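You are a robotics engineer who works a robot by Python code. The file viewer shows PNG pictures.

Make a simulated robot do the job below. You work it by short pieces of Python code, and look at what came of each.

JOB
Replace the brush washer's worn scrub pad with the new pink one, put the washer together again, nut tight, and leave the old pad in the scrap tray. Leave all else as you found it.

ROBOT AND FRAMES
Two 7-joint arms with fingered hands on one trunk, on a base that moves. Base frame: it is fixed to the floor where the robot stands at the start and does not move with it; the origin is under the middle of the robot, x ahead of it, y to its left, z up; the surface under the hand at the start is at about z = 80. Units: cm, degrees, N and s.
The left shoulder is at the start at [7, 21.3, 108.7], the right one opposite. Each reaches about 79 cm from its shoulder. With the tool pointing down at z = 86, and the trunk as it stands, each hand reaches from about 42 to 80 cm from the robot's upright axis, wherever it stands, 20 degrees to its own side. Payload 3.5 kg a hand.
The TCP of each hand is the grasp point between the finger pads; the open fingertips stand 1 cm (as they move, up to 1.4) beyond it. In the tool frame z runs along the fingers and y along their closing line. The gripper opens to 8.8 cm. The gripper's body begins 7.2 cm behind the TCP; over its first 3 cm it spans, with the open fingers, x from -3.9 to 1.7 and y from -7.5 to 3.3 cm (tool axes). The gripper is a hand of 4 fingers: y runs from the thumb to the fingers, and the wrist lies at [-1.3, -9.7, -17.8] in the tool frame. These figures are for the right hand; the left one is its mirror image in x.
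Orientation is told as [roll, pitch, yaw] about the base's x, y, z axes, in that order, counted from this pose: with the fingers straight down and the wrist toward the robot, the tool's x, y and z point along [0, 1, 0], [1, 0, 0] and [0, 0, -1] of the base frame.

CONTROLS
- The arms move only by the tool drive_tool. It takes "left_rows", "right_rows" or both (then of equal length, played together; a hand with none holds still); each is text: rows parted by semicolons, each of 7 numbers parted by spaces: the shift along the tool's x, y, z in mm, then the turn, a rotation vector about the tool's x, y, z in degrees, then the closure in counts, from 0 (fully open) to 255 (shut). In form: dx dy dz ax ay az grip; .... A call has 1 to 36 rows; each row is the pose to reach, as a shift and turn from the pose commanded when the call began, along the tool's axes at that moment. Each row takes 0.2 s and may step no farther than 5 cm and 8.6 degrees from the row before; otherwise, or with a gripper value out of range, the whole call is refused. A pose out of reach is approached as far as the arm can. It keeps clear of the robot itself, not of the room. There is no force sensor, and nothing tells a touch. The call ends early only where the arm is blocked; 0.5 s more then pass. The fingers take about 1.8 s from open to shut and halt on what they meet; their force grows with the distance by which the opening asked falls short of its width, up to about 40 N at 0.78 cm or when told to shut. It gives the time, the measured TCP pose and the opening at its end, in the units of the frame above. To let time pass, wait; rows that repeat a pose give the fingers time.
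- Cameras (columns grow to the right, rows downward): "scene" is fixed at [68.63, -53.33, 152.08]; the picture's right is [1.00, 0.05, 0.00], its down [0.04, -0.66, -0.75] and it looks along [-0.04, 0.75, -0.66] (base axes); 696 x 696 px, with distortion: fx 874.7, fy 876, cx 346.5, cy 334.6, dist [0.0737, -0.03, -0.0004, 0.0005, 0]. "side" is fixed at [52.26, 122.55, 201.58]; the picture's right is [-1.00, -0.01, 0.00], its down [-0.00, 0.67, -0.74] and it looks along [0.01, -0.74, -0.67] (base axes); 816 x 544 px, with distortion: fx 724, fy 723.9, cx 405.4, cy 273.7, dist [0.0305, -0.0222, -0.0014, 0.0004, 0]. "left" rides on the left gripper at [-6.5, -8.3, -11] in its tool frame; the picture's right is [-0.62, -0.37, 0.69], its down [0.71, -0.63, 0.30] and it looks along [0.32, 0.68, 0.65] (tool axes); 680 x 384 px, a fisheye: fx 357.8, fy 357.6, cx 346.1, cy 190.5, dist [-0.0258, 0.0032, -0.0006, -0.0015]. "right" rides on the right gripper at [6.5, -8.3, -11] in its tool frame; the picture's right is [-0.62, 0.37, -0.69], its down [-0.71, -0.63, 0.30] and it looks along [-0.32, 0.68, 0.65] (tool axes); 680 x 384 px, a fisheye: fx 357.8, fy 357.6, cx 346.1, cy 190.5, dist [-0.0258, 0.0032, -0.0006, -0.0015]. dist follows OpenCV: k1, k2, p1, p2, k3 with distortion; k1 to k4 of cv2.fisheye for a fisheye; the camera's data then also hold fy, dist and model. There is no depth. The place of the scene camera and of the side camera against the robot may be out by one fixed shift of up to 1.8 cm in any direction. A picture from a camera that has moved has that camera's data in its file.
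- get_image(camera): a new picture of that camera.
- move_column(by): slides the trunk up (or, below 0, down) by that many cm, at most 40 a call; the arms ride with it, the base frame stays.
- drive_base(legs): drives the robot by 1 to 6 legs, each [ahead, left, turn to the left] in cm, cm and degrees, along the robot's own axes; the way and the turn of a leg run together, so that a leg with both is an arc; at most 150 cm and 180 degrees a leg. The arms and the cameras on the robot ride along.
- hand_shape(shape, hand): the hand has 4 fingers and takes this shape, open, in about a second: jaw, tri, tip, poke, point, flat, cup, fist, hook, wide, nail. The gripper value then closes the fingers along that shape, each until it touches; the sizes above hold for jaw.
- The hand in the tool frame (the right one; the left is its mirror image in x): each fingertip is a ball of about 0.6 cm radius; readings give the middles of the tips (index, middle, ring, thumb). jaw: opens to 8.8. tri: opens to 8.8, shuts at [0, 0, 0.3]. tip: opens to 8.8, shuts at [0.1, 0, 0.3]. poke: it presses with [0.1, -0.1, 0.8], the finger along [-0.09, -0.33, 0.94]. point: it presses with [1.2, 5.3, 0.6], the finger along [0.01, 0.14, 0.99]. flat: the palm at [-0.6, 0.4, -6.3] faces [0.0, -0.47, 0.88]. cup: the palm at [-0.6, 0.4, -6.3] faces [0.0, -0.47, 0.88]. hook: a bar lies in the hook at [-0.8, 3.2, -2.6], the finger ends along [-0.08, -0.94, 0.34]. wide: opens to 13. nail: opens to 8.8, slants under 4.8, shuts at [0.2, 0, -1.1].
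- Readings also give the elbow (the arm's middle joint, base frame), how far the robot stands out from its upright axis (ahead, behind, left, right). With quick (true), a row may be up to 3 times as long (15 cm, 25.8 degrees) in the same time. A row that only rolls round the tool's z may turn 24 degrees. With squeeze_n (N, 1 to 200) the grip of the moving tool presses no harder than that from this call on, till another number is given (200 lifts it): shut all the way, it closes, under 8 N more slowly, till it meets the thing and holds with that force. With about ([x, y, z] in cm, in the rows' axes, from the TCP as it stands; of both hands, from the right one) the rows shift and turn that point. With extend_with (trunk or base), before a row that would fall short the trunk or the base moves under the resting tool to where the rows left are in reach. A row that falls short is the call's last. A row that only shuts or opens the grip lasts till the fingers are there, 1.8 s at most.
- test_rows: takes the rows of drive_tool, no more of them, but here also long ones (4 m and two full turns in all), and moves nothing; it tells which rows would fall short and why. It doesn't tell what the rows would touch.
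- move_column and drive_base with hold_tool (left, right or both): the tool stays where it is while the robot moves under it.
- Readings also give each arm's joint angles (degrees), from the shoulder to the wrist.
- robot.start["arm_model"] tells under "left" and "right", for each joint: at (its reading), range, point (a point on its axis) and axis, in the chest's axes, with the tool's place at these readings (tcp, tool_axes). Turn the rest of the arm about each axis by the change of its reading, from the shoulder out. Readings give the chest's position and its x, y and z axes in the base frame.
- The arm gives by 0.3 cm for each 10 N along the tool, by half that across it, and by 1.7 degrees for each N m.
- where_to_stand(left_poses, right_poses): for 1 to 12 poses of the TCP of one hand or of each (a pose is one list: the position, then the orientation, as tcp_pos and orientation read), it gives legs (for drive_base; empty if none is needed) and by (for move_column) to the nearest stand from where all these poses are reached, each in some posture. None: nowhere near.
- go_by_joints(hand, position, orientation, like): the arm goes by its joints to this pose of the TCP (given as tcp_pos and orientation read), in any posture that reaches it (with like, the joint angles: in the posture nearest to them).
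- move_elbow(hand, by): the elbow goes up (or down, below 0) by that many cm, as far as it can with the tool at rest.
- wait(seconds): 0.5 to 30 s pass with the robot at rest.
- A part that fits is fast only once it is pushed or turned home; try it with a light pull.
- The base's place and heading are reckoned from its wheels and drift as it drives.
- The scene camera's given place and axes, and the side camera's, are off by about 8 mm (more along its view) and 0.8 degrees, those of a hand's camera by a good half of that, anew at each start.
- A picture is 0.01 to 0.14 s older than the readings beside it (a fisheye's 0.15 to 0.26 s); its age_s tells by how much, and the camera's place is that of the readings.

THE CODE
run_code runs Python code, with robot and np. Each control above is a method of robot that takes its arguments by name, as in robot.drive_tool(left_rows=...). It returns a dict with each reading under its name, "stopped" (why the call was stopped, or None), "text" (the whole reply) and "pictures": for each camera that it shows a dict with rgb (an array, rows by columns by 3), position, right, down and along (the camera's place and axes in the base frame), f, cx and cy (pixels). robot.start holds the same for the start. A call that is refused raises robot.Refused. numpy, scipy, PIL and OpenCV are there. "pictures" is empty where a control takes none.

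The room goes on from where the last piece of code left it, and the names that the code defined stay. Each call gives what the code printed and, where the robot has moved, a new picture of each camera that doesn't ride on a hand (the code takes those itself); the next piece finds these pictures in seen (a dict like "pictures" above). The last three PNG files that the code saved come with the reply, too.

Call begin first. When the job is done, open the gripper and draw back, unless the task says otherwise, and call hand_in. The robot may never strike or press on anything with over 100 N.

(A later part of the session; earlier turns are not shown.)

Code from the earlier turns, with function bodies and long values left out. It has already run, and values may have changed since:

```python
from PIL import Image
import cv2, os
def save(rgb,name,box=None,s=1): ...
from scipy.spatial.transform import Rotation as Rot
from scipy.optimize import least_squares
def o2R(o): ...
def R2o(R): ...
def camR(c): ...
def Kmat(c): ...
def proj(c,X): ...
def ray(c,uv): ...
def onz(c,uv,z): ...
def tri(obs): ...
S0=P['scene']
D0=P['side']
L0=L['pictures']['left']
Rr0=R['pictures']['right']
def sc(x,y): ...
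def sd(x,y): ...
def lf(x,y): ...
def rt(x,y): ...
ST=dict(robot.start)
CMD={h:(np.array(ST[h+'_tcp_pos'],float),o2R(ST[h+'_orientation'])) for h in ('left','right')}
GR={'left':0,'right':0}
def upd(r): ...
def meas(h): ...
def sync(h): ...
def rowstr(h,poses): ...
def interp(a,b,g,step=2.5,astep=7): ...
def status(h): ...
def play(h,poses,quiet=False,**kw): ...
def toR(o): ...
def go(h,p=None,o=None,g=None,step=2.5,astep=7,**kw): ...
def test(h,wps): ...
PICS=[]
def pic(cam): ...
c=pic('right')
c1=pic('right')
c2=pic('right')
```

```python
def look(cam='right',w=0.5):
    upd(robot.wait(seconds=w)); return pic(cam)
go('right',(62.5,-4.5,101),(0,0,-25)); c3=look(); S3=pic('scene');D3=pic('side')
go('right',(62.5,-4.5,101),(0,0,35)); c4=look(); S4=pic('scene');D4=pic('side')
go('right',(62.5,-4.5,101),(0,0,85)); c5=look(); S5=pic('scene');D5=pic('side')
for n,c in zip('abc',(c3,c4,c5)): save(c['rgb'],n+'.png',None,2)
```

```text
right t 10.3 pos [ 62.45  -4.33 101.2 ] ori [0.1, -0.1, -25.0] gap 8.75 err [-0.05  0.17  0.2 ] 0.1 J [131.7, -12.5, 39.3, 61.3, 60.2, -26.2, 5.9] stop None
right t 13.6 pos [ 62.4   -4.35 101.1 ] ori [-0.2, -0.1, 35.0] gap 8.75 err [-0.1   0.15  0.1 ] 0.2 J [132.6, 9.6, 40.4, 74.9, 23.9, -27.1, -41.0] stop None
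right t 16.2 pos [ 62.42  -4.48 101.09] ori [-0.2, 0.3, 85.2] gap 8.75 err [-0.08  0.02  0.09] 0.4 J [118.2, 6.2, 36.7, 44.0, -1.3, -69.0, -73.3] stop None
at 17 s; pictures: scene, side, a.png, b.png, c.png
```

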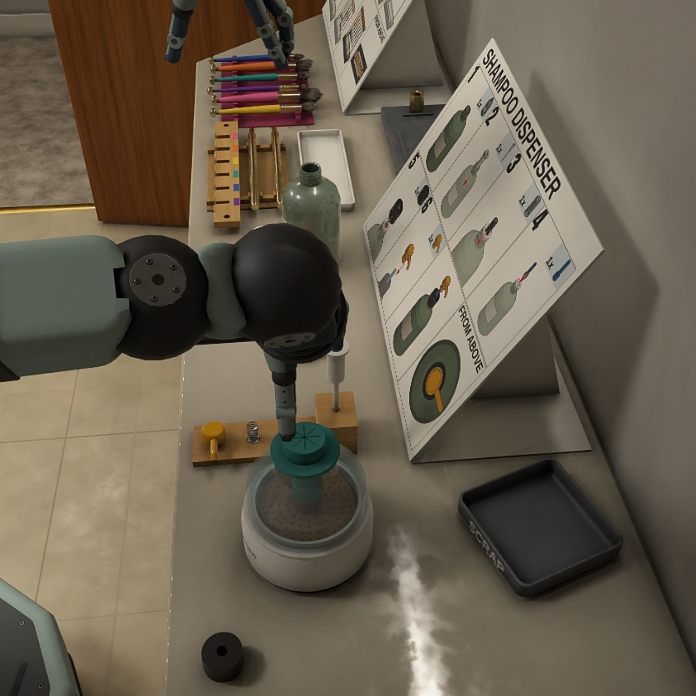

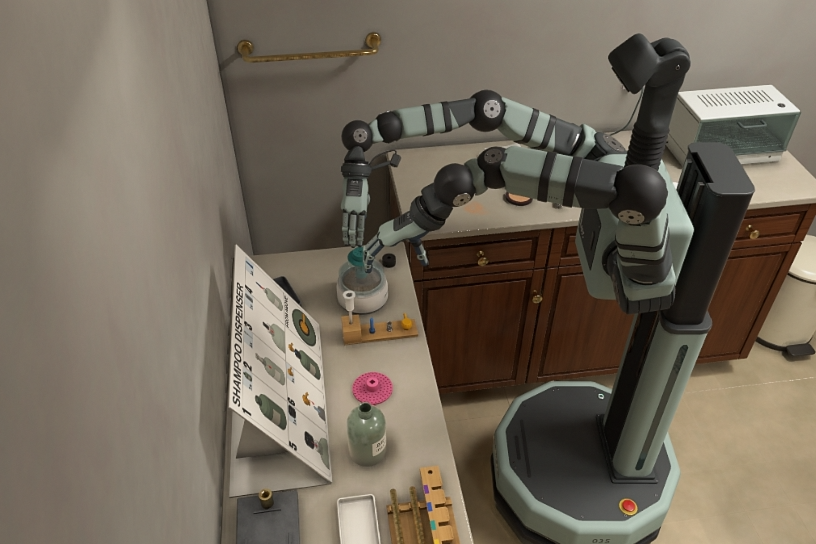

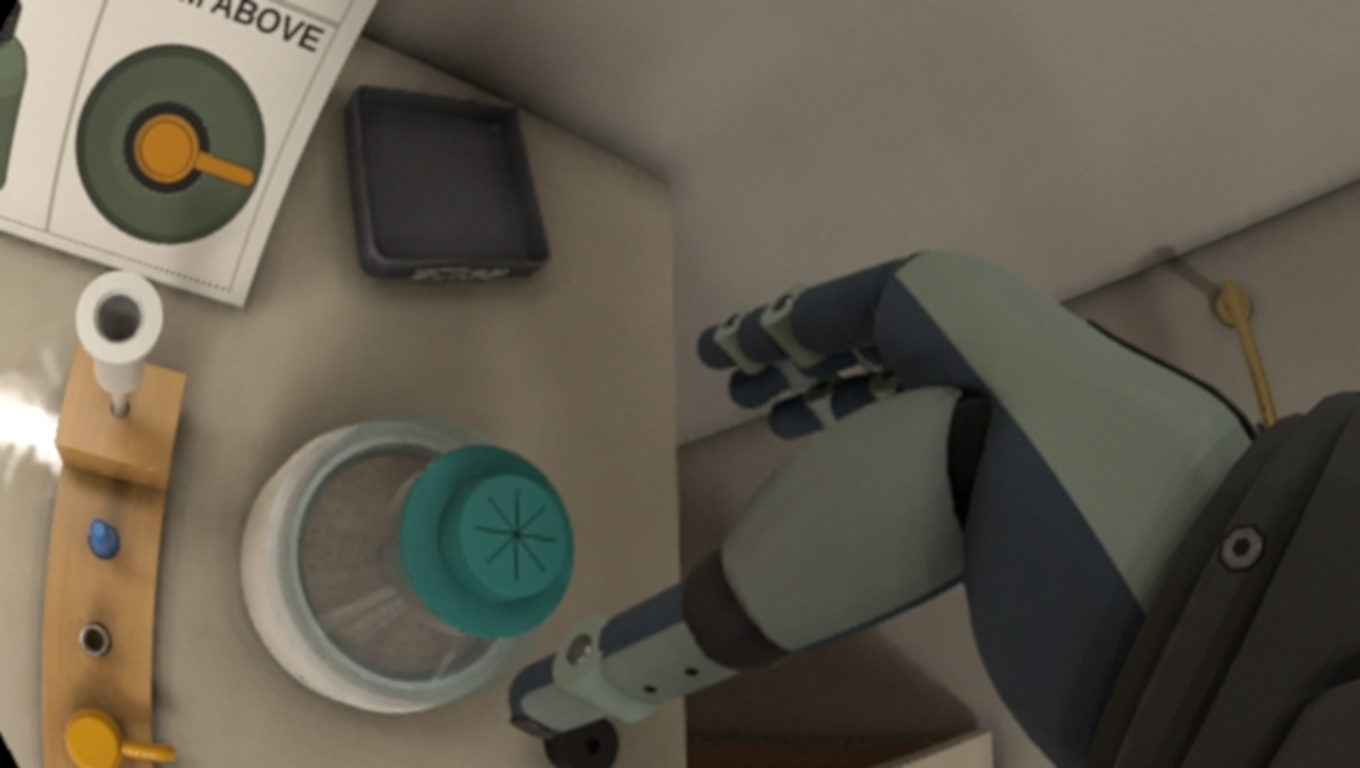

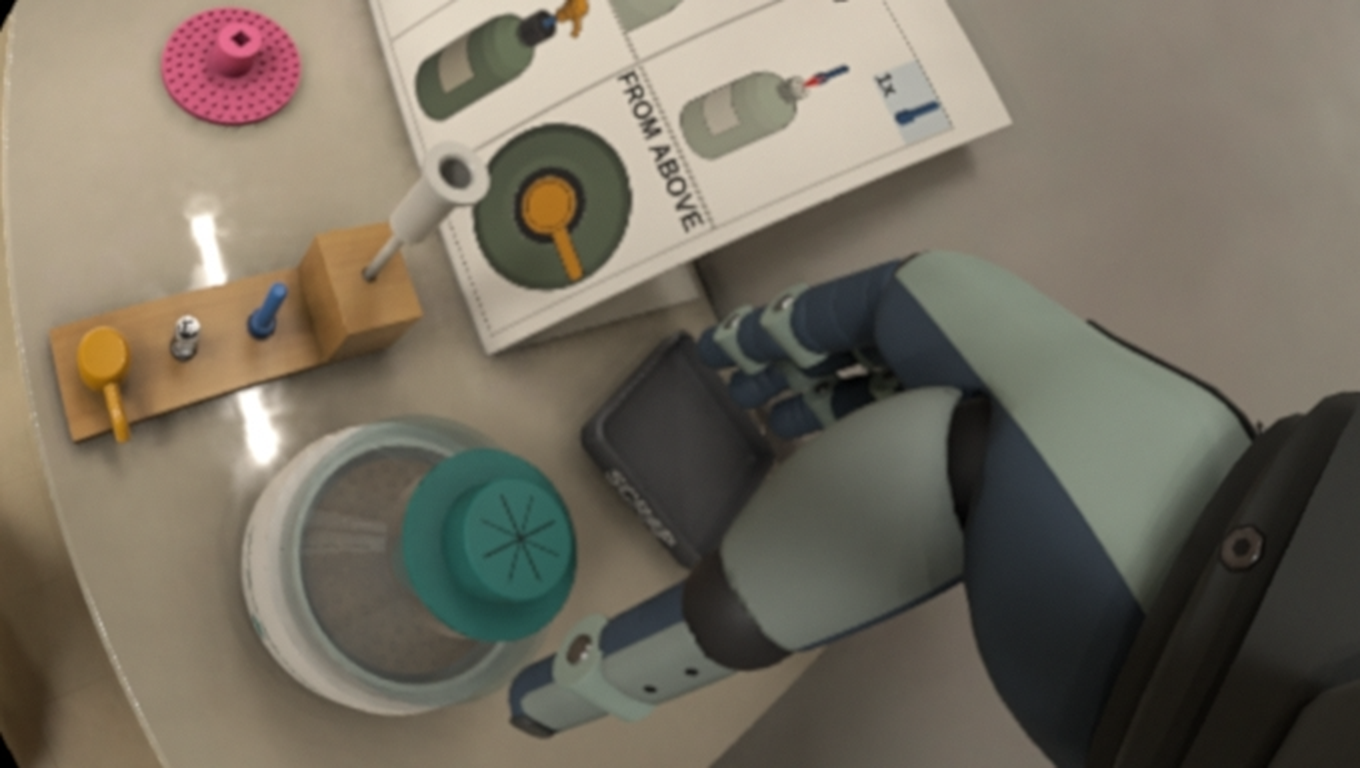

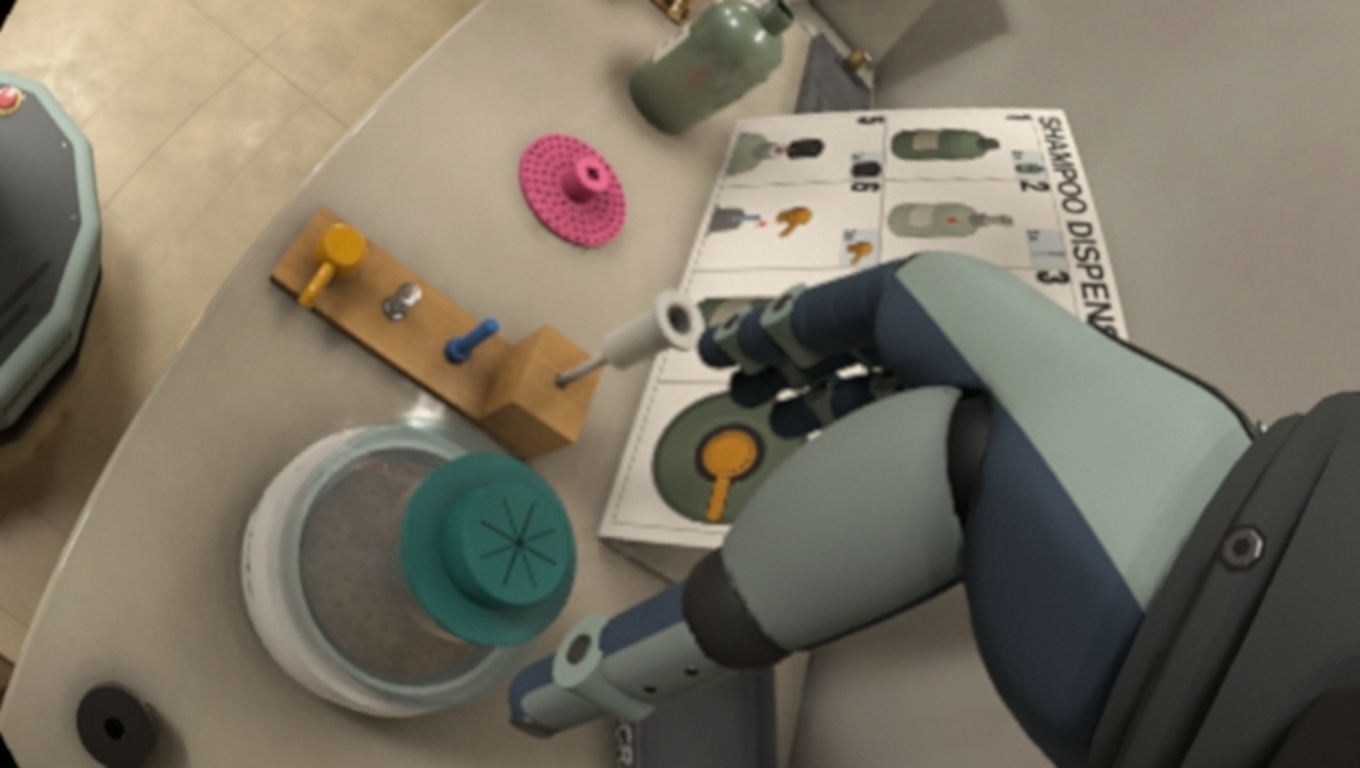

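```python
c0=PICS[0]
def h2(x,y): return (x/2-.25,y/2-.25)
L0=dict(L0);L0['cam']='left';Rr0=dict(Rr0);Rr0['cam']='right';S0=dict(S0);S0['cam']='scene';D0=dict(D0);D0['cam']='side'
OBS=[]
def add(c,f,**kw):
    for k,v in kw.items(): OBS.append((c,k,np.array(f(*v))))
add(c0,h2,cap=(381,218),black=(402,624),bh=(176,116),pc=(302,132),blue=(110,166),bk=(232,124))
add(c1,h2,cap=(621,8),black=(556,521),yel=(77,126),b1=(1,164),b2=(74,241),dot=(345,303))
add(c2,h2,black=(568,568),yel=(91,72),dot=(344,320),b2=(56,194),bk=(351,39))
add(c3,h2,cap=(516,534),black=(592,746),pump=(119,317),bh=(120,410),pc=(243,306),org=(166,148),yel=(92,741),bk=(185,375))
add(c4,h2,cap=(520,538),pump=(456,172),bh=(370,273),pc=(490,353),org=(548,204),yel=(103,353),pink=(241,38),b1=(51,330),b2=(73,438),pt=(1012,122),blue=(279,291),bk=(421,315))
add(c5,h2,cap=(520,542),black=(115,728),pump=(679,319),bh=(562,381),pc=(600,535),org=(730,453),yel=(343,244),pink=(593,173),b1=(324,207),b2=(272,277),blue=(492,326),bk=(574,441),pfb=(737,119),pft=(1063,109))
add(Rr0,rt,cap=(233,717),pink=(10,598),pump=(147,591),black=(250,965),pc=(205,671),yel=(21,776))
add(S0,sc,cap=(374,441),pink=(355,101),pump=(467,170),black=(126,1082),bh=(468,359),blue=(331,357),bk=(533,408))
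idf=lambda x,y:(x,y)
add(S0,idf,yel=(213,429),pc=(411,461),pt=(604,250),pft=(492,38),pfb=(363,232),org=(435,377),b1=(193,427),b2=(193,462))
add(L0,lf,cap=(932,48),pink=(768,401),pump=(820,171),bh=(845,221),yel=(968,311),org=(741,175),b1=(974,353),b2=(1002,306))
add(D0,sd,pink=(362,808),pump=(246,373),black=(445,188),bh=(255,516),yel=(533,513),blue=(358,494),b1=(590,574))
add(D0,idf,pft=(229,406),pfb=(332,482),pt=(236,245))
CAL={k:np.zeros(6) for k in('left','right','scene','side')}
def cor(c,cal=None):
    cal=(cal or CAL)[c['cam']]; M=camR(c); d=dict(c)
    d['position']=c['position']+M.T@cal[:3]; M2=Rot.from_rotvec(cal[3:],degrees=True).as_matrix()@M
    d['right'],d['down'],d['along']=M2; return d
def BA():
    names=sorted({o[1] for o in OBS}); X0=np.array([tri([(o[0],o[2]) for o in OBS if o[1]==n])[0] for n in names])
    ks=list(CAL)
    def res(x,show=False):
        cal={k:x[6*i:6*i+6] for i,k in enumerate(ks)}; X=dict(zip(names,x[24:].reshape(-1,3))); r=[]
        cc={}
        for c,n,uv in OBS:
            if id(c) not in cc: cc[id(c)]=cor(c,cal)
            e=proj(cc[id(c)],X[n])[0]-uv; r+=list(e/1.0)
            if show and np.linalg.norm(e)>1.8: print(c['cam'],c.get('id'),n,e)
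        for k in ks:
            s=(.4,.5) if k in('left','right') else (1.3,.8)
            r+=list(cal[k][:3]/s[0])+list(cal[k][3:]/s[1])
        return np.array(r)
    s=least_squares(res,np.r_[np.zeros(24),X0.ravel()],loss='soft_l1'); r=res(s.x,True)
    for i,k in enumerate(ks): CAL[k]=s.x[6*i:6*i+6]
    print('rms',np.sqrt(np.mean(r**2)),CAL); return dict(zip(names,s.x[24:].reshape(-1,3)))
PT=BA()
for k,v in PT.items(): print(k,v)
def tipsw(c): p,Rm=c['tcp']; return p+np.array(c['tips'])@Rm.T
print(proj(cor(c4),tipsw(c4))*2, proj(c4,tipsw(c4))*2)
for S in (S3,S4,S5): pass
print(proj(cor(S0),tipsw(c5)))
```

```text
right 6 bh [-0.18  1.9 ]
right 6 b1 [-0.45  2.39]
right 9 pfb [-1.33  2.14]
scene None org [-0.71  3.04]
rms 0.7088869058831089 {'left': array([ 0.06,  0.09, -0.04,  0.08,  0.  , -0.32]), 'right': array([ 0.48,  0.24, -0.38,  0.14,  0.68,  0.16]), 'scene': array([-0.39,  1.05,  0.52,  0.42, -0.47,  0.19]), 'side': array([ 0.38, -0.39, -0.29, -0.04, -0.19, -0.08])}
b1 [49.38  8.29 81.09]
b2 [50.15  3.63 80.85]
bh [64.53  8.3  84.74]
bk [66.85  6.27 84.61]
black [ 56.55 -17.17  82.36]
blue [59.89  7.57 85.26]
cap [62.68 -4.54 94.94]
dot [56.48 -5.46 82.38]
org [74.65 11.41 86.48]
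pc [72.48  5.11 80.88]
pfb [66.04 46.3  80.48]
pft [ 80.81  48.91 106.92]
pink [59.23 23.58 82.84]
pt [ 87.25   7.4  106.8 ]
pump [64.55  8.29 93.57]
yel [51.99  6.4  83.12]
[[711.79 348.08]
 [741.92 385.48]
 [779.72 417.57]
 [538.62 693.84]] [[722.19 358.48]
 [752.35 396.23]
 [790.42 428.51]
 [554.05 717.7 ]]
[[303.99 344.55]
 [320.66 346.48]
 [337.13 345.37]
 [288.61 432.85]]
at 17 s; pictures: none, as the robot has not moved
```

```python
from PIL import ImageDraw
def circ(cx,cy,z,r,n=72):
    t=np.linspace(0,2*np.pi,n+1); return np.c_[cx+r*np.cos(t),cy+r*np.sin(t),np.full(n+1,z)]
def overlay(c,curves,box=None,s=3,pts=None,gain=1.0):
    cc=cor(c); rgb=np.clip(np.asarray(c['rgb']).astype(float)*gain,0,255).astype(np.uint8)
    im=Image.fromarray(rgb); box=box or (0,0,im.width,im.height)
    im=im.crop(box); im=im.resize((int(im.width*s),int(im.height*s)),Image.BICUBIC); d=ImageDraw.Draw(im)
    cols=['red','yellow','cyan','lime','magenta','blue','orange','white']
    for i,cv in enumerate(curves):
        uv=(proj(cc,cv)+.5-np.array(box[:2]))*s
        for p in uv: d.ellipse([p[0]-1,p[1]-1,p[0]+1,p[1]+1],fill=cols[i%8])
    if pts is not None:
        for p in (proj(cc,pts)+.5-np.array(box[:2]))*s: 
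            d.line([p[0]-5,p[1],p[0]+5,p[1]],fill='red');d.line([p[0],p[1]-5,p[0],p[1]+5],fill='red')
    return im
def cat(ims,name,ax=0):
    if ax==0:
        W=sum(i.width for i in ims);H=max(i.height for i in ims)
    else: W=max(i.width for i in ims);H=sum(i.height for i in ims)
    o=Image.new('RGB',(W,H));x=0
    for i in ims:
        o.paste(i,(x,0) if ax==0 else (0,x)); x+=i.width if ax==0 else i.height
    if name: o.save(name)
    return o
# rectified pinhole view about a world point, up = world z
def rect(c,X,half=10,n=700,gain=1.0):
    cc=cor(c); X=np.array(X,float); a=X-cc['position']; dist=np.linalg.norm(a); a/=dist
    r=np.cross(a,[0,0,1.]); r/=np.linalg.norm(r); d=np.cross(a,r)
    g=(np.arange(n)+.5-n/2)/(n/2)*half
    U,V=np.meshgrid(g,g); W=X+U[...,None]*r+V[...,None]*d
    uv=proj(cc,W.reshape(-1,3)).reshape(n,n,2).astype(np.float32)
    im=cv2.remap(np.asarray(c['rgb']).astype(np.uint8),uv[...,0],uv[...,1],cv2.INTER_CUBIC)
    im=np.clip(im*gain,0,255).astype(np.uint8)
    return dict(rgb=im,position=cc['position'],right=r,down=d,along=a,f=dist*(n/2)/half,fy=dist*(n/2)/half,cx=n/2-.5,cy=n/2-.5,dist=np.zeros(5),model='radial',cam='none')
CAL['none']=np.zeros(6)
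AX=np.array([62.65,-4.5])
cs=[circ(*AX,94.94,1.75),circ(*AX,93.2,2.9),circ(*AX,80.3,6.5),circ(*AX,86.2,5.0),circ(*AX,90,1.4)]
v2=rect(c2,(*AX,88),9,900,1.4); overlay(v2,cs,s=1).save('a.png')
cat([overlay(c4,cs,(100,190,320,384),3,tipsw(c4),1.3),overlay(c4,[],(240,140,420,384),3,tipsw(c4),1.5)],'b.png')
overlay(S0,cs,(230,410,390,600),5,gain=1.3).save('c.png')
```

```text
at 17 s; pictures: a.png, b.png, c.png
```

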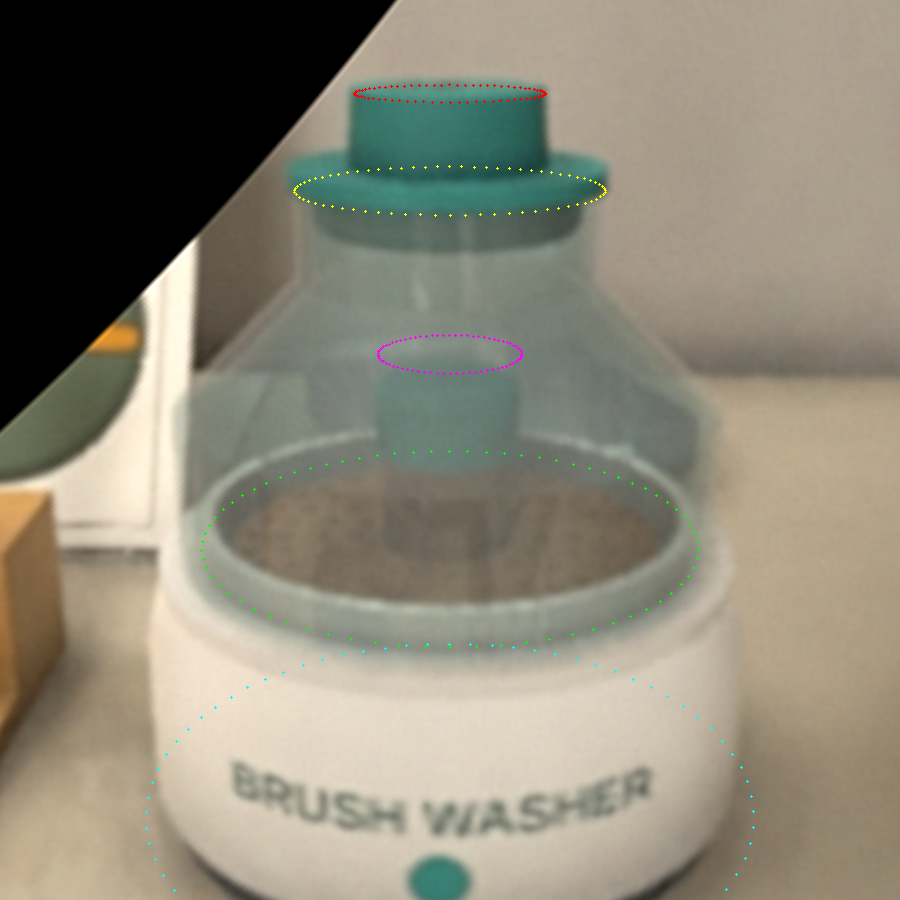

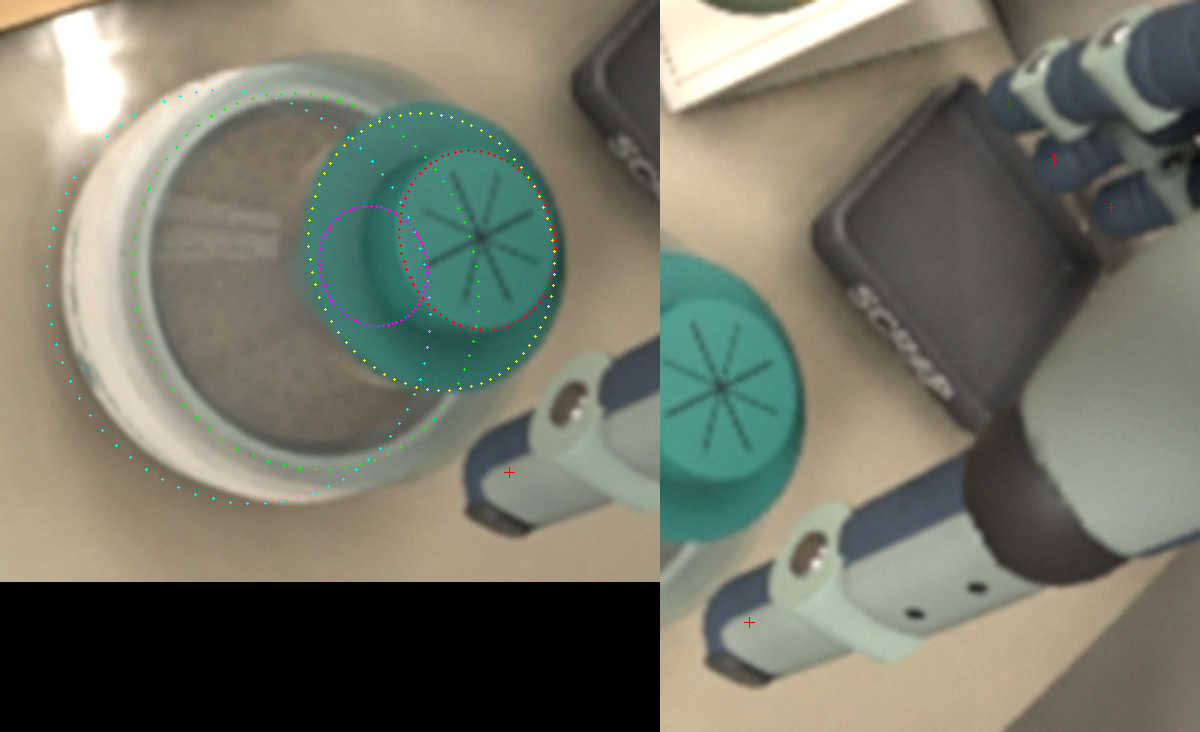

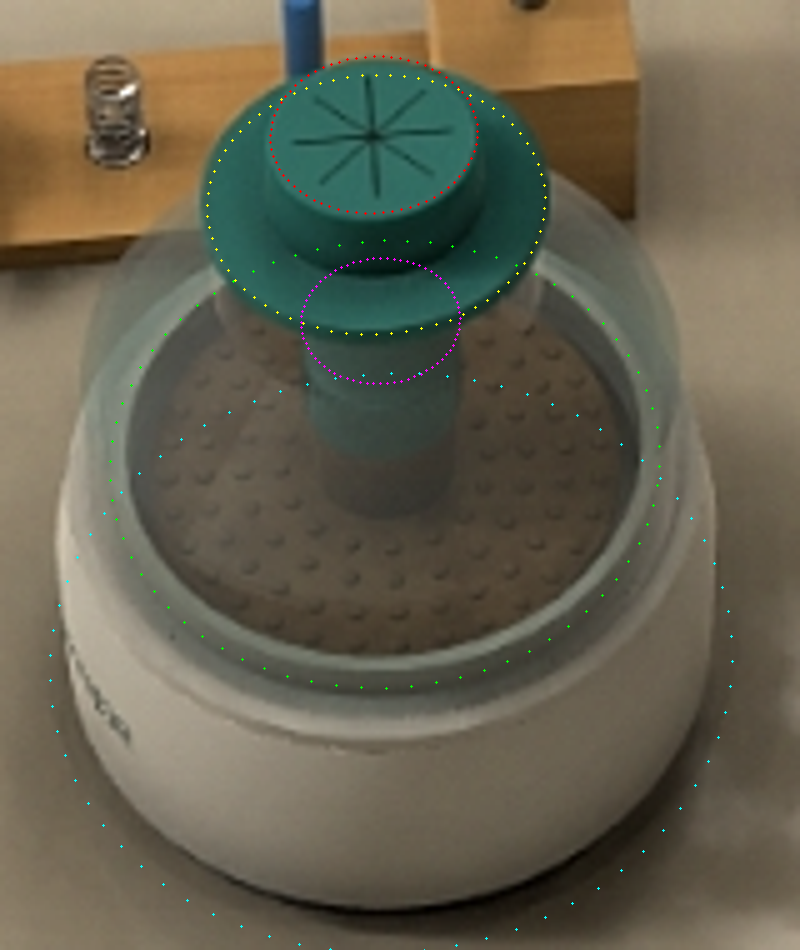

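```python
def topdown(c,z,x0,x1,y0,y1,s=12,gain=1.2,grid=5):
    cc=cor(c); nx=int((x1-x0)*s);ny=int((y1-y0)*s)
    X,Y=np.meshgrid(x0+(np.arange(nx)+.5)/s,y1-(np.arange(ny)+.5)/s)
    uv=proj(cc,np.c_[X.ravel(),Y.ravel(),np.full(X.size,z)]).reshape(ny,nx,2).astype(np.float32)
    im=cv2.remap(np.asarray(c['rgb']).astype(np.uint8),uv[...,0],uv[...,1],cv2.INTER_CUBIC)
    im=Image.fromarray(np.clip(im*gain,0,255).astype(np.uint8)); d=ImageDraw.Draw(im)
    if grid:
        for x in np.arange(np.ceil(x0/grid)*grid,x1,grid):
            d.text(((x-x0)*s+2,2),'%g'%x,fill='yellow')
            for y in np.arange(np.ceil(y0/grid)*grid,y1,grid):
                u,v=(x-x0)*s,(y1-y)*s; d.line([u-3,v,u+3,v],fill='yellow');d.line([u,v-3,u,v+3],fill='yellow')
        for y in np.arange(np.ceil(y0/grid)*grid,y1,grid): d.text((2,(y1-y)*s),'%g'%y,fill='yellow')
    return im
cat([topdown(Rr0,80,40,105,-32,35,11),topdown(S0,80,40,105,-32,35,11)],'a.png')
cat([topdown(c0,80,40,105,-32,35,11),topdown(c3,80,40,105,-32,35,11)],'b.png')
```

```text
at 17 s; pictures: a.png, b.png
```

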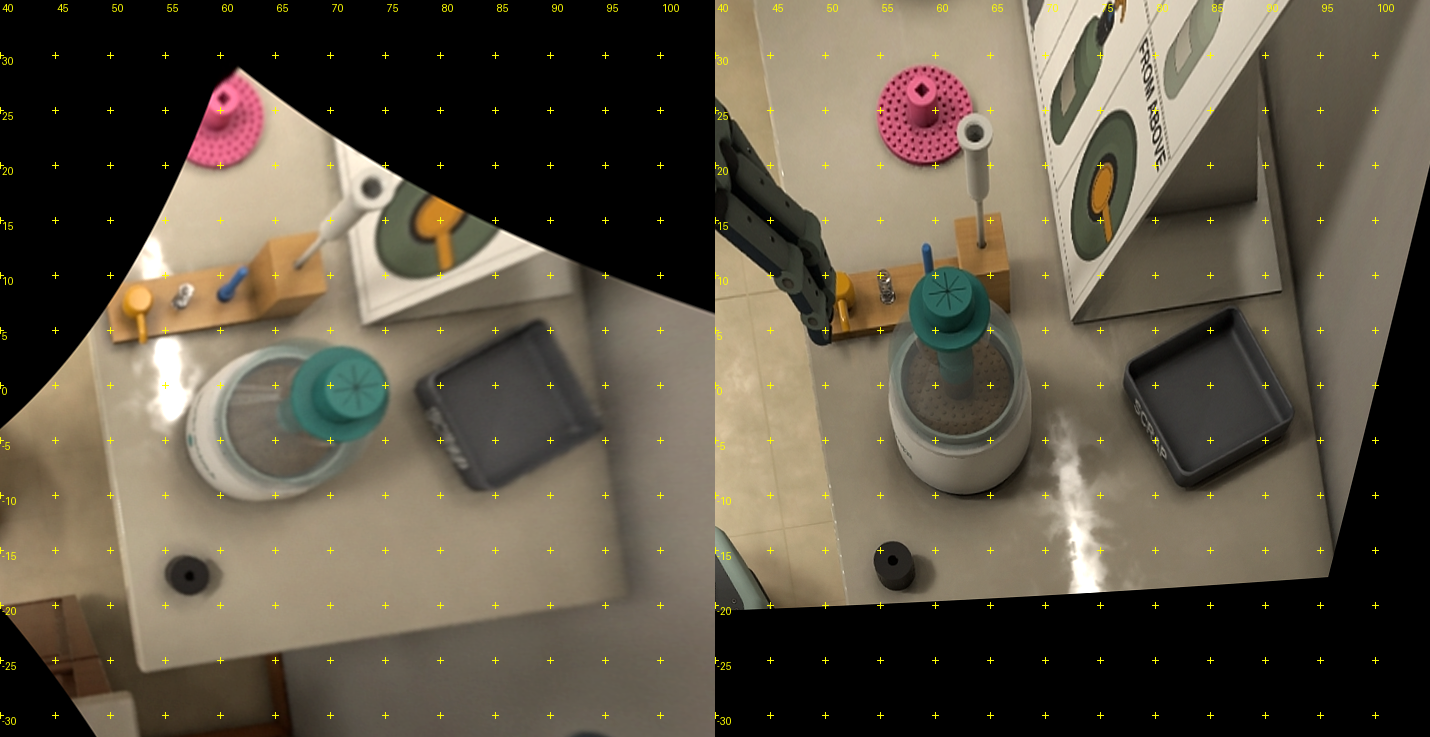

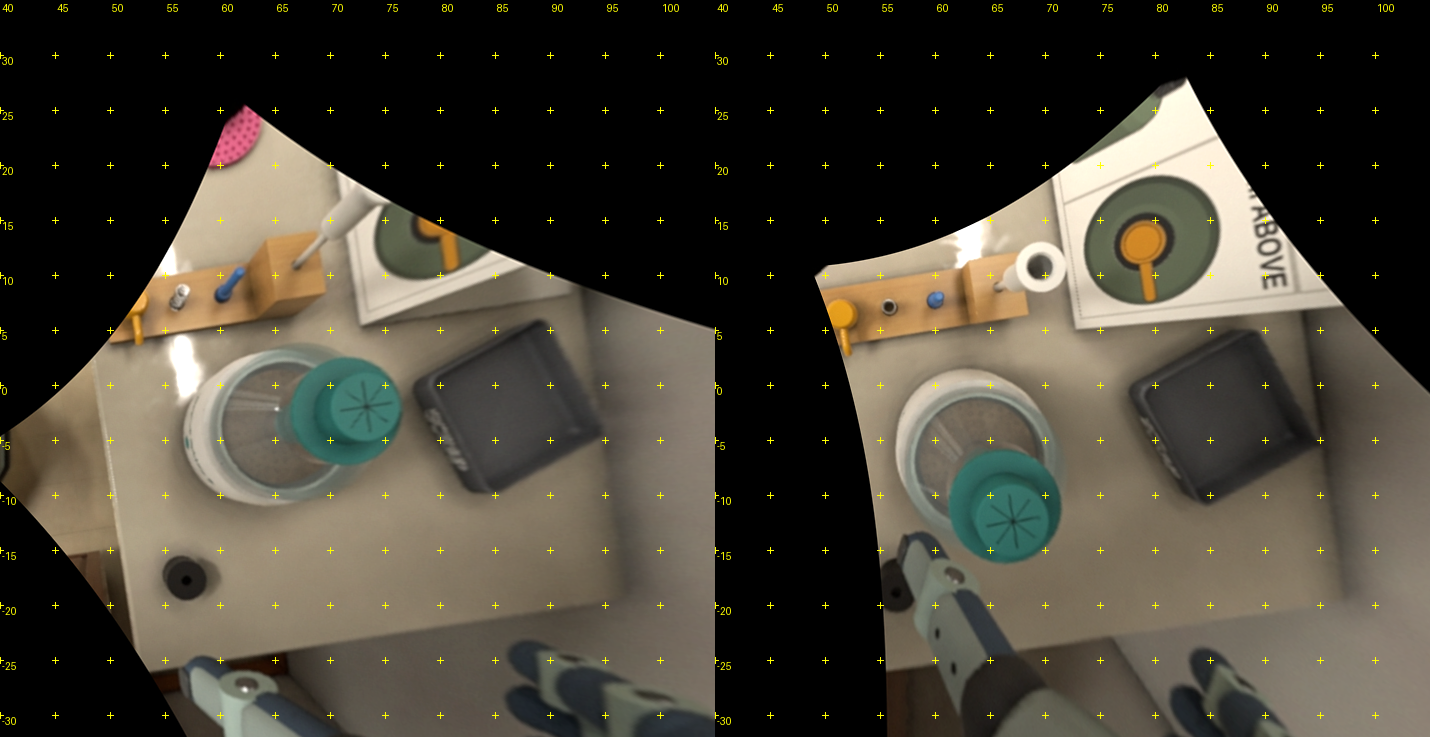

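```python
go('right',(55,-10,104),(0,0,20))
D=cor(D0)
for nm,uv,z in [('cab floor',(445,392),0),('cab floor',(750,358),0),('base front',(492,480),12),('base right',(570,382),20),('ctop',(404,237),85),('ctop',(660,217),85)]: print(nm,onz(D,uv,z))
print(tri([(D,(404,237)),(cor(Rr0),rt(310,1098))]))
def t2(h,wps):
    poses=[(np.array(p,float),toR(o),GR[h]) for p,o in wps]
    r=robot.test_rows(**{h+'_rows':rowstr(h,poses)}); print(r['text'].split('\n')[0][:260])
for dx in (10,13):
    print('---',dx)
    for y in (-60,-40,100,120,140):
        print(y,end=' '); t2('right',[((62.5-dx,-4.5,104),(0,0,20)),((62.5-dx,-4.5,89),(0,0,20)),((62.5-dx,-4.5,89),(0,0,y))])
    t2('right',[((84.5-dx,-2,95),(0,0,10)),((84.5-dx,-2,83),(0,0,10))])
    t2('right',[((59.2-dx,23.6,104),(0,0,45)),((59.2-dx,23.6,82),(0,0,45))])
```

```text
right t 19.1 pos [ 54.88  -9.97 104.19] ori [0.1, -0.2, 19.9] gap 8.75 err [-0.12  0.03  0.19] 0.2 J [149.7, 18.9, 38.6, 100.3, 32.1, -17.7, -25.2] stop None
cab floor [ 38.3  -40.31   0.  ]
cab floor [-74.5  -56.93  -0.  ]
base front [26.35  2.49 12.  ]
base right [ -0.78 -28.53  20.  ]
ctop [ 52.68 -22.2   85.  ]
ctop [-14.94 -30.85  85.  ]
(array([ 52.25, -28.21,  79.96]), array([0.49, 0.49]))
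--- 10
-60 every row is in reach
-40 every row is in reach
100 every row is in reach
120 every row is in reach
140 every row is in reach
right hand would fall short: row 1, 2 (row 1: the arm is stretched; short by 1.3 cm and 1.0 degrees; no clear posture reaches the last pose from here; it does with the base 10.0 cm ahead and 0.0 to the left; it does with the tool turned by [5.0, -30.0, 0.0] de
right hand would fall short: row 1, 2 (row 1: the arm would meet the robot's body; short by 2.5 cm and 2.0 degrees; another posture of the arm reaches the last pose; with extend_with the robot looks for a place from which the rows are in reach)
--- 13
-60 every row is in reach
-40 every row is in reach
100 every row is in reach
120 every row is in reach
140 every row is in reach
every row is in reach
right hand would fall short: row 1 (row 1: the arm would meet the robot's body; short by 1.3 cm and 1.0 degrees; another posture of the arm reaches the last pose; with extend_with the robot looks for a place from which the rows are in reach)
at 19 s; pictures: scene, side
```

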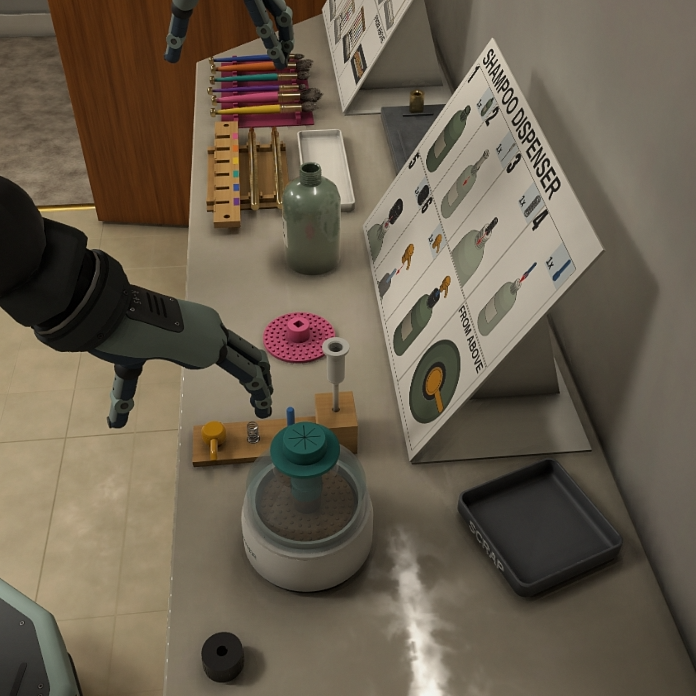

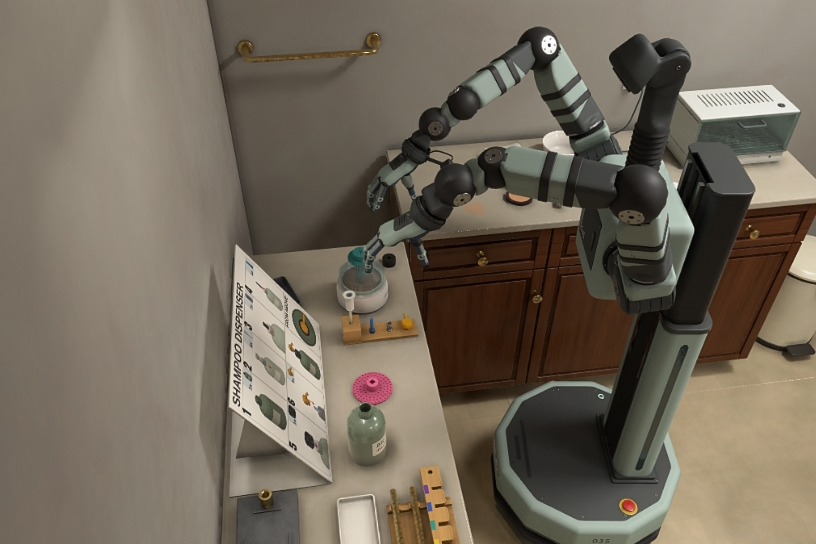

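```python
r=robot.drive_base(legs=[[13,2,0]]); upd(r); print(r['text'])
sync('left');sync('right')
go('right',(62.65,-4.5,101),(0,0,20)); c6=look()
overlay(c6,cs,None,2,np.array(list(PT.values()))).save('a.png')
```

```text
t: 20.9
left_tcp_pos: [66.81, 24.92, 115.27]
left_orientation: [0.1, 0.3, 0.1]
left_finger_gap: 8.74
left_shape: jaw
left_fingertips: [[-0.59, 4.86, 0.23], [0.98, 5.07, 0.28], [2.27, 4.97, 0.01], [-0.06, -5.02, 0.08]]
left_joint angles: [166.8, 18.7, 22.4, 91.6, 36.6, -36.0, -22.5]
left_elbow: [28.95, 31.78, 135.63]
right_tcp_pos: [68.0, -8.04, 104.1]
right_orientation: [0.0, 0.0, 20.1]
right_finger_gap: 8.75
right_shape: jaw
right_fingertips: [[0.51, 4.93, 0.16], [-0.9, 5.01, 0.27], [-2.3, 5.05, 0.0], [-0.05, -5.07, 0.13]]
right_joint angles: [149.6, 18.9, 38.5, 100.3, 32.0, -17.8, -25.5]
right_elbow: [36.06, -26.89, 132.05]
trunk travel left (down, up): [-65.0, 19.0]
robot x, y, heading: [12.94, 1.81, 0.2]
stands out: [61.7, 26.5, 36.7, 36.3]
chest position: [13.14, 2.0, 108.71]
chest axes: [[1.0, 0.0012, -0.0043], [-0.0012, 1.0, -0.0004], [0.0043, 0.0004, 1.0]]
right t 22.0 pos [ 62.48  -4.28 100.94] ori [-0.1, -0.3, 19.9] gap 8.75 err [-0.17  0.22 -0.06] 0.3 J [151.6, 17.3, 42.4, 114.2, 33.2, -8.3, -14.8] stop None
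at 22 s; pictures: scene, side, a.png
```

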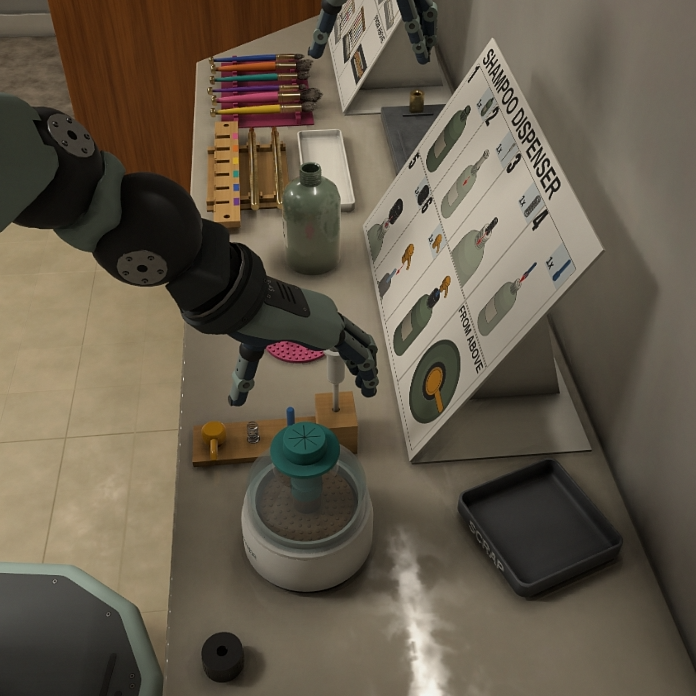

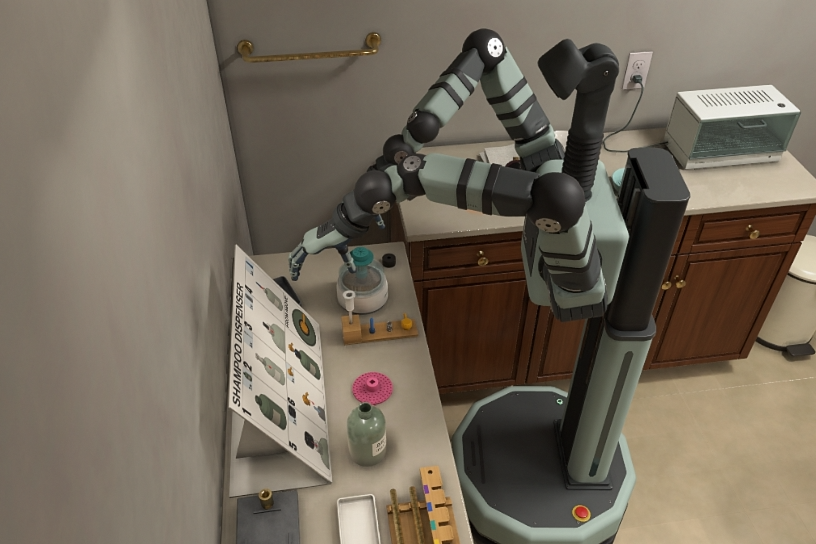

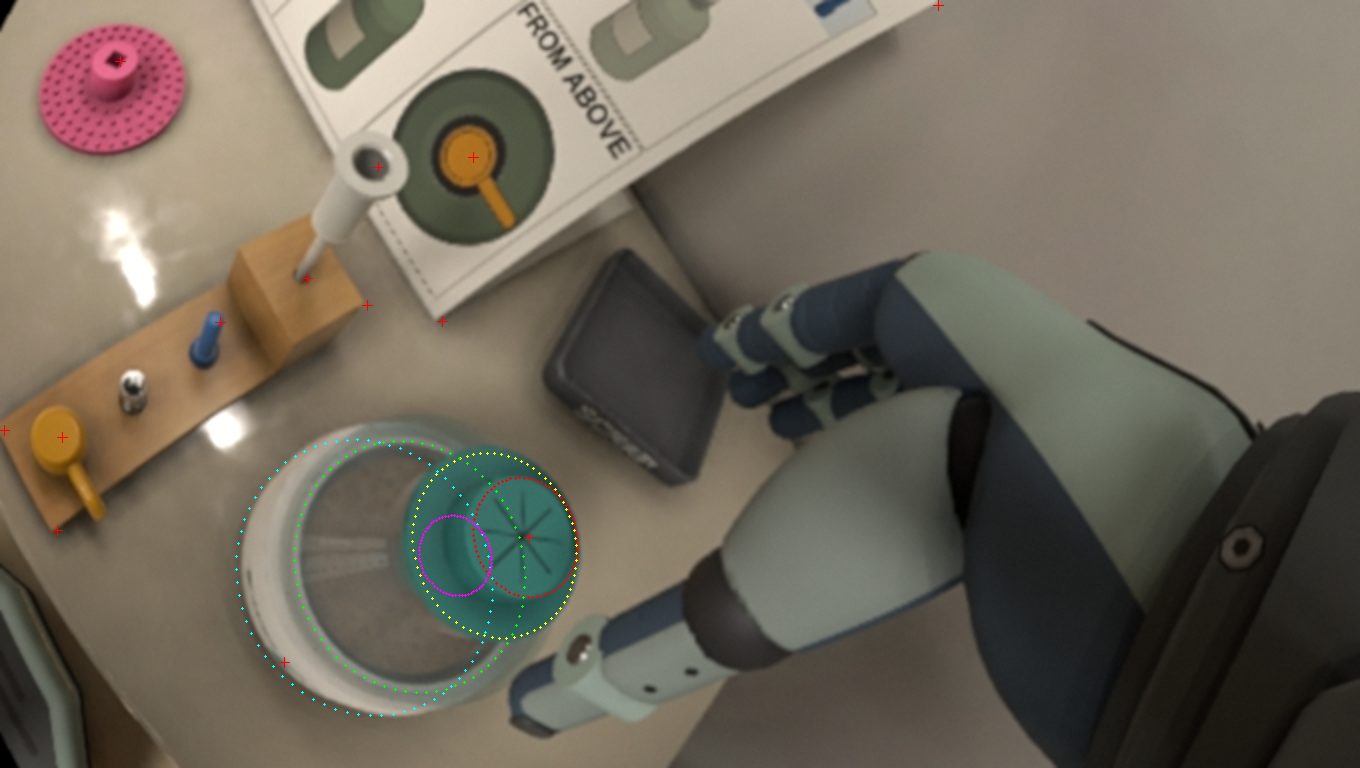

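```python
go('right',(62.65,-4.5,101),(0,0,-40)); c7=look()
go('right',(62.65,-4.5,101),(0,0,90)); c8=look()
go('right',(62.65,-4.5,101),(0,0,20))
cat([overlay(c,[],(220,230,300,310),6,[PT['cap']],1.5) for c in (c6,c7,c8)],'a.png')
r=robot.hand_shape(shape='tri',hand='right');upd(r);print(ST['right_fingertips'],ST['right_finger_gap'])
ims=[]
for g in (60,110,150,180,255):
    go('right',g=g,quiet=True); upd(robot.wait(seconds=0.5)); print(g,ST['right_fingertips'],ST['right_finger_gap'])
    if g in(150,180): 
        c=pic('right'); ims.append(overlay(c,[],(220,130,460,384),3,tipsw(c),1.5)); Sx=pic('scene'); ims.append(overlay(Sx,[],(200,270,400,480),3,tipsw(c),1.5))
cat([cat(ims[:2],None),cat(ims[2:],None)],'b.png',1)
go('right',g=0)
```

```text
right t 25.0 pos [ 62.51  -4.32 100.95] ori [-0.1, 0.0, -40.1] gap 8.75 err [-0.14  0.18 -0.05] 0.1 J [150.1, -8.5, 45.9, 98.8, 63.0, -27.2, 39.4] stop None
right t 29.8 pos [ 62.48  -4.43 100.94] ori [0.0, -0.2, 89.9] gap 8.75 err [-0.17  0.07 -0.06] 0.2 J [139.8, 22.8, 35.6, 92.4, 3.4, -50.0, -78.7] stop None
right t 32.6 pos [ 62.63  -4.33 101.  ] ori [0.1, 0.0, 19.7] gap 8.75 err [-0.02  0.17  0.  ] 0.3 J [151.2, 17.5, 43.0, 113.7, 33.9, -8.6, -14.9] stop None
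[[0.72, 5.0, 0.21], [-0.71, 5.0, 0.32], [-2.16, -0.62, -4.07], [-0.05, -5.07, 0.13]] 8.61
60 [[0.71, 3.95, 0.25], [-0.71, 3.97, 0.26], [-2.14, -0.56, -4.73], [0.03, -3.99, 0.19]] 6.66
110 [[0.75, 3.09, 0.31], [-0.77, 3.1, 0.3], [-2.09, -0.54, -4.6], [0.03, -3.1, 0.23]] 4.91
150 [[0.6, 2.44, 0.21], [-0.82, 2.41, 0.23], [-2.09, -0.54, -4.6], [0.05, -2.51, 0.22]] 3.7
180 [[0.7, 1.9, 0.33], [-0.82, 1.8, 0.22], [-2.11, -0.63, -4.69], [-0.01, -2.0, 0.23]] 2.59
255 [[0.59, -0.42, 0.01], [-0.89, -1.19, -0.59], [-2.08, -0.7, -5.08], [-0.11, 1.37, -0.61]] 0.01
right t 48.4 pos [ 62.5   -4.44 100.81] ori [0.1, 0.0, 19.8] gap 8.22 err [-0.15  0.06 -0.19] 0.2 J [151.2, 17.5, 43.0, 113.8, 33.9, -8.6, -14.9] stop None
at 48 s; pictures: scene, side, a.png, b.png
```

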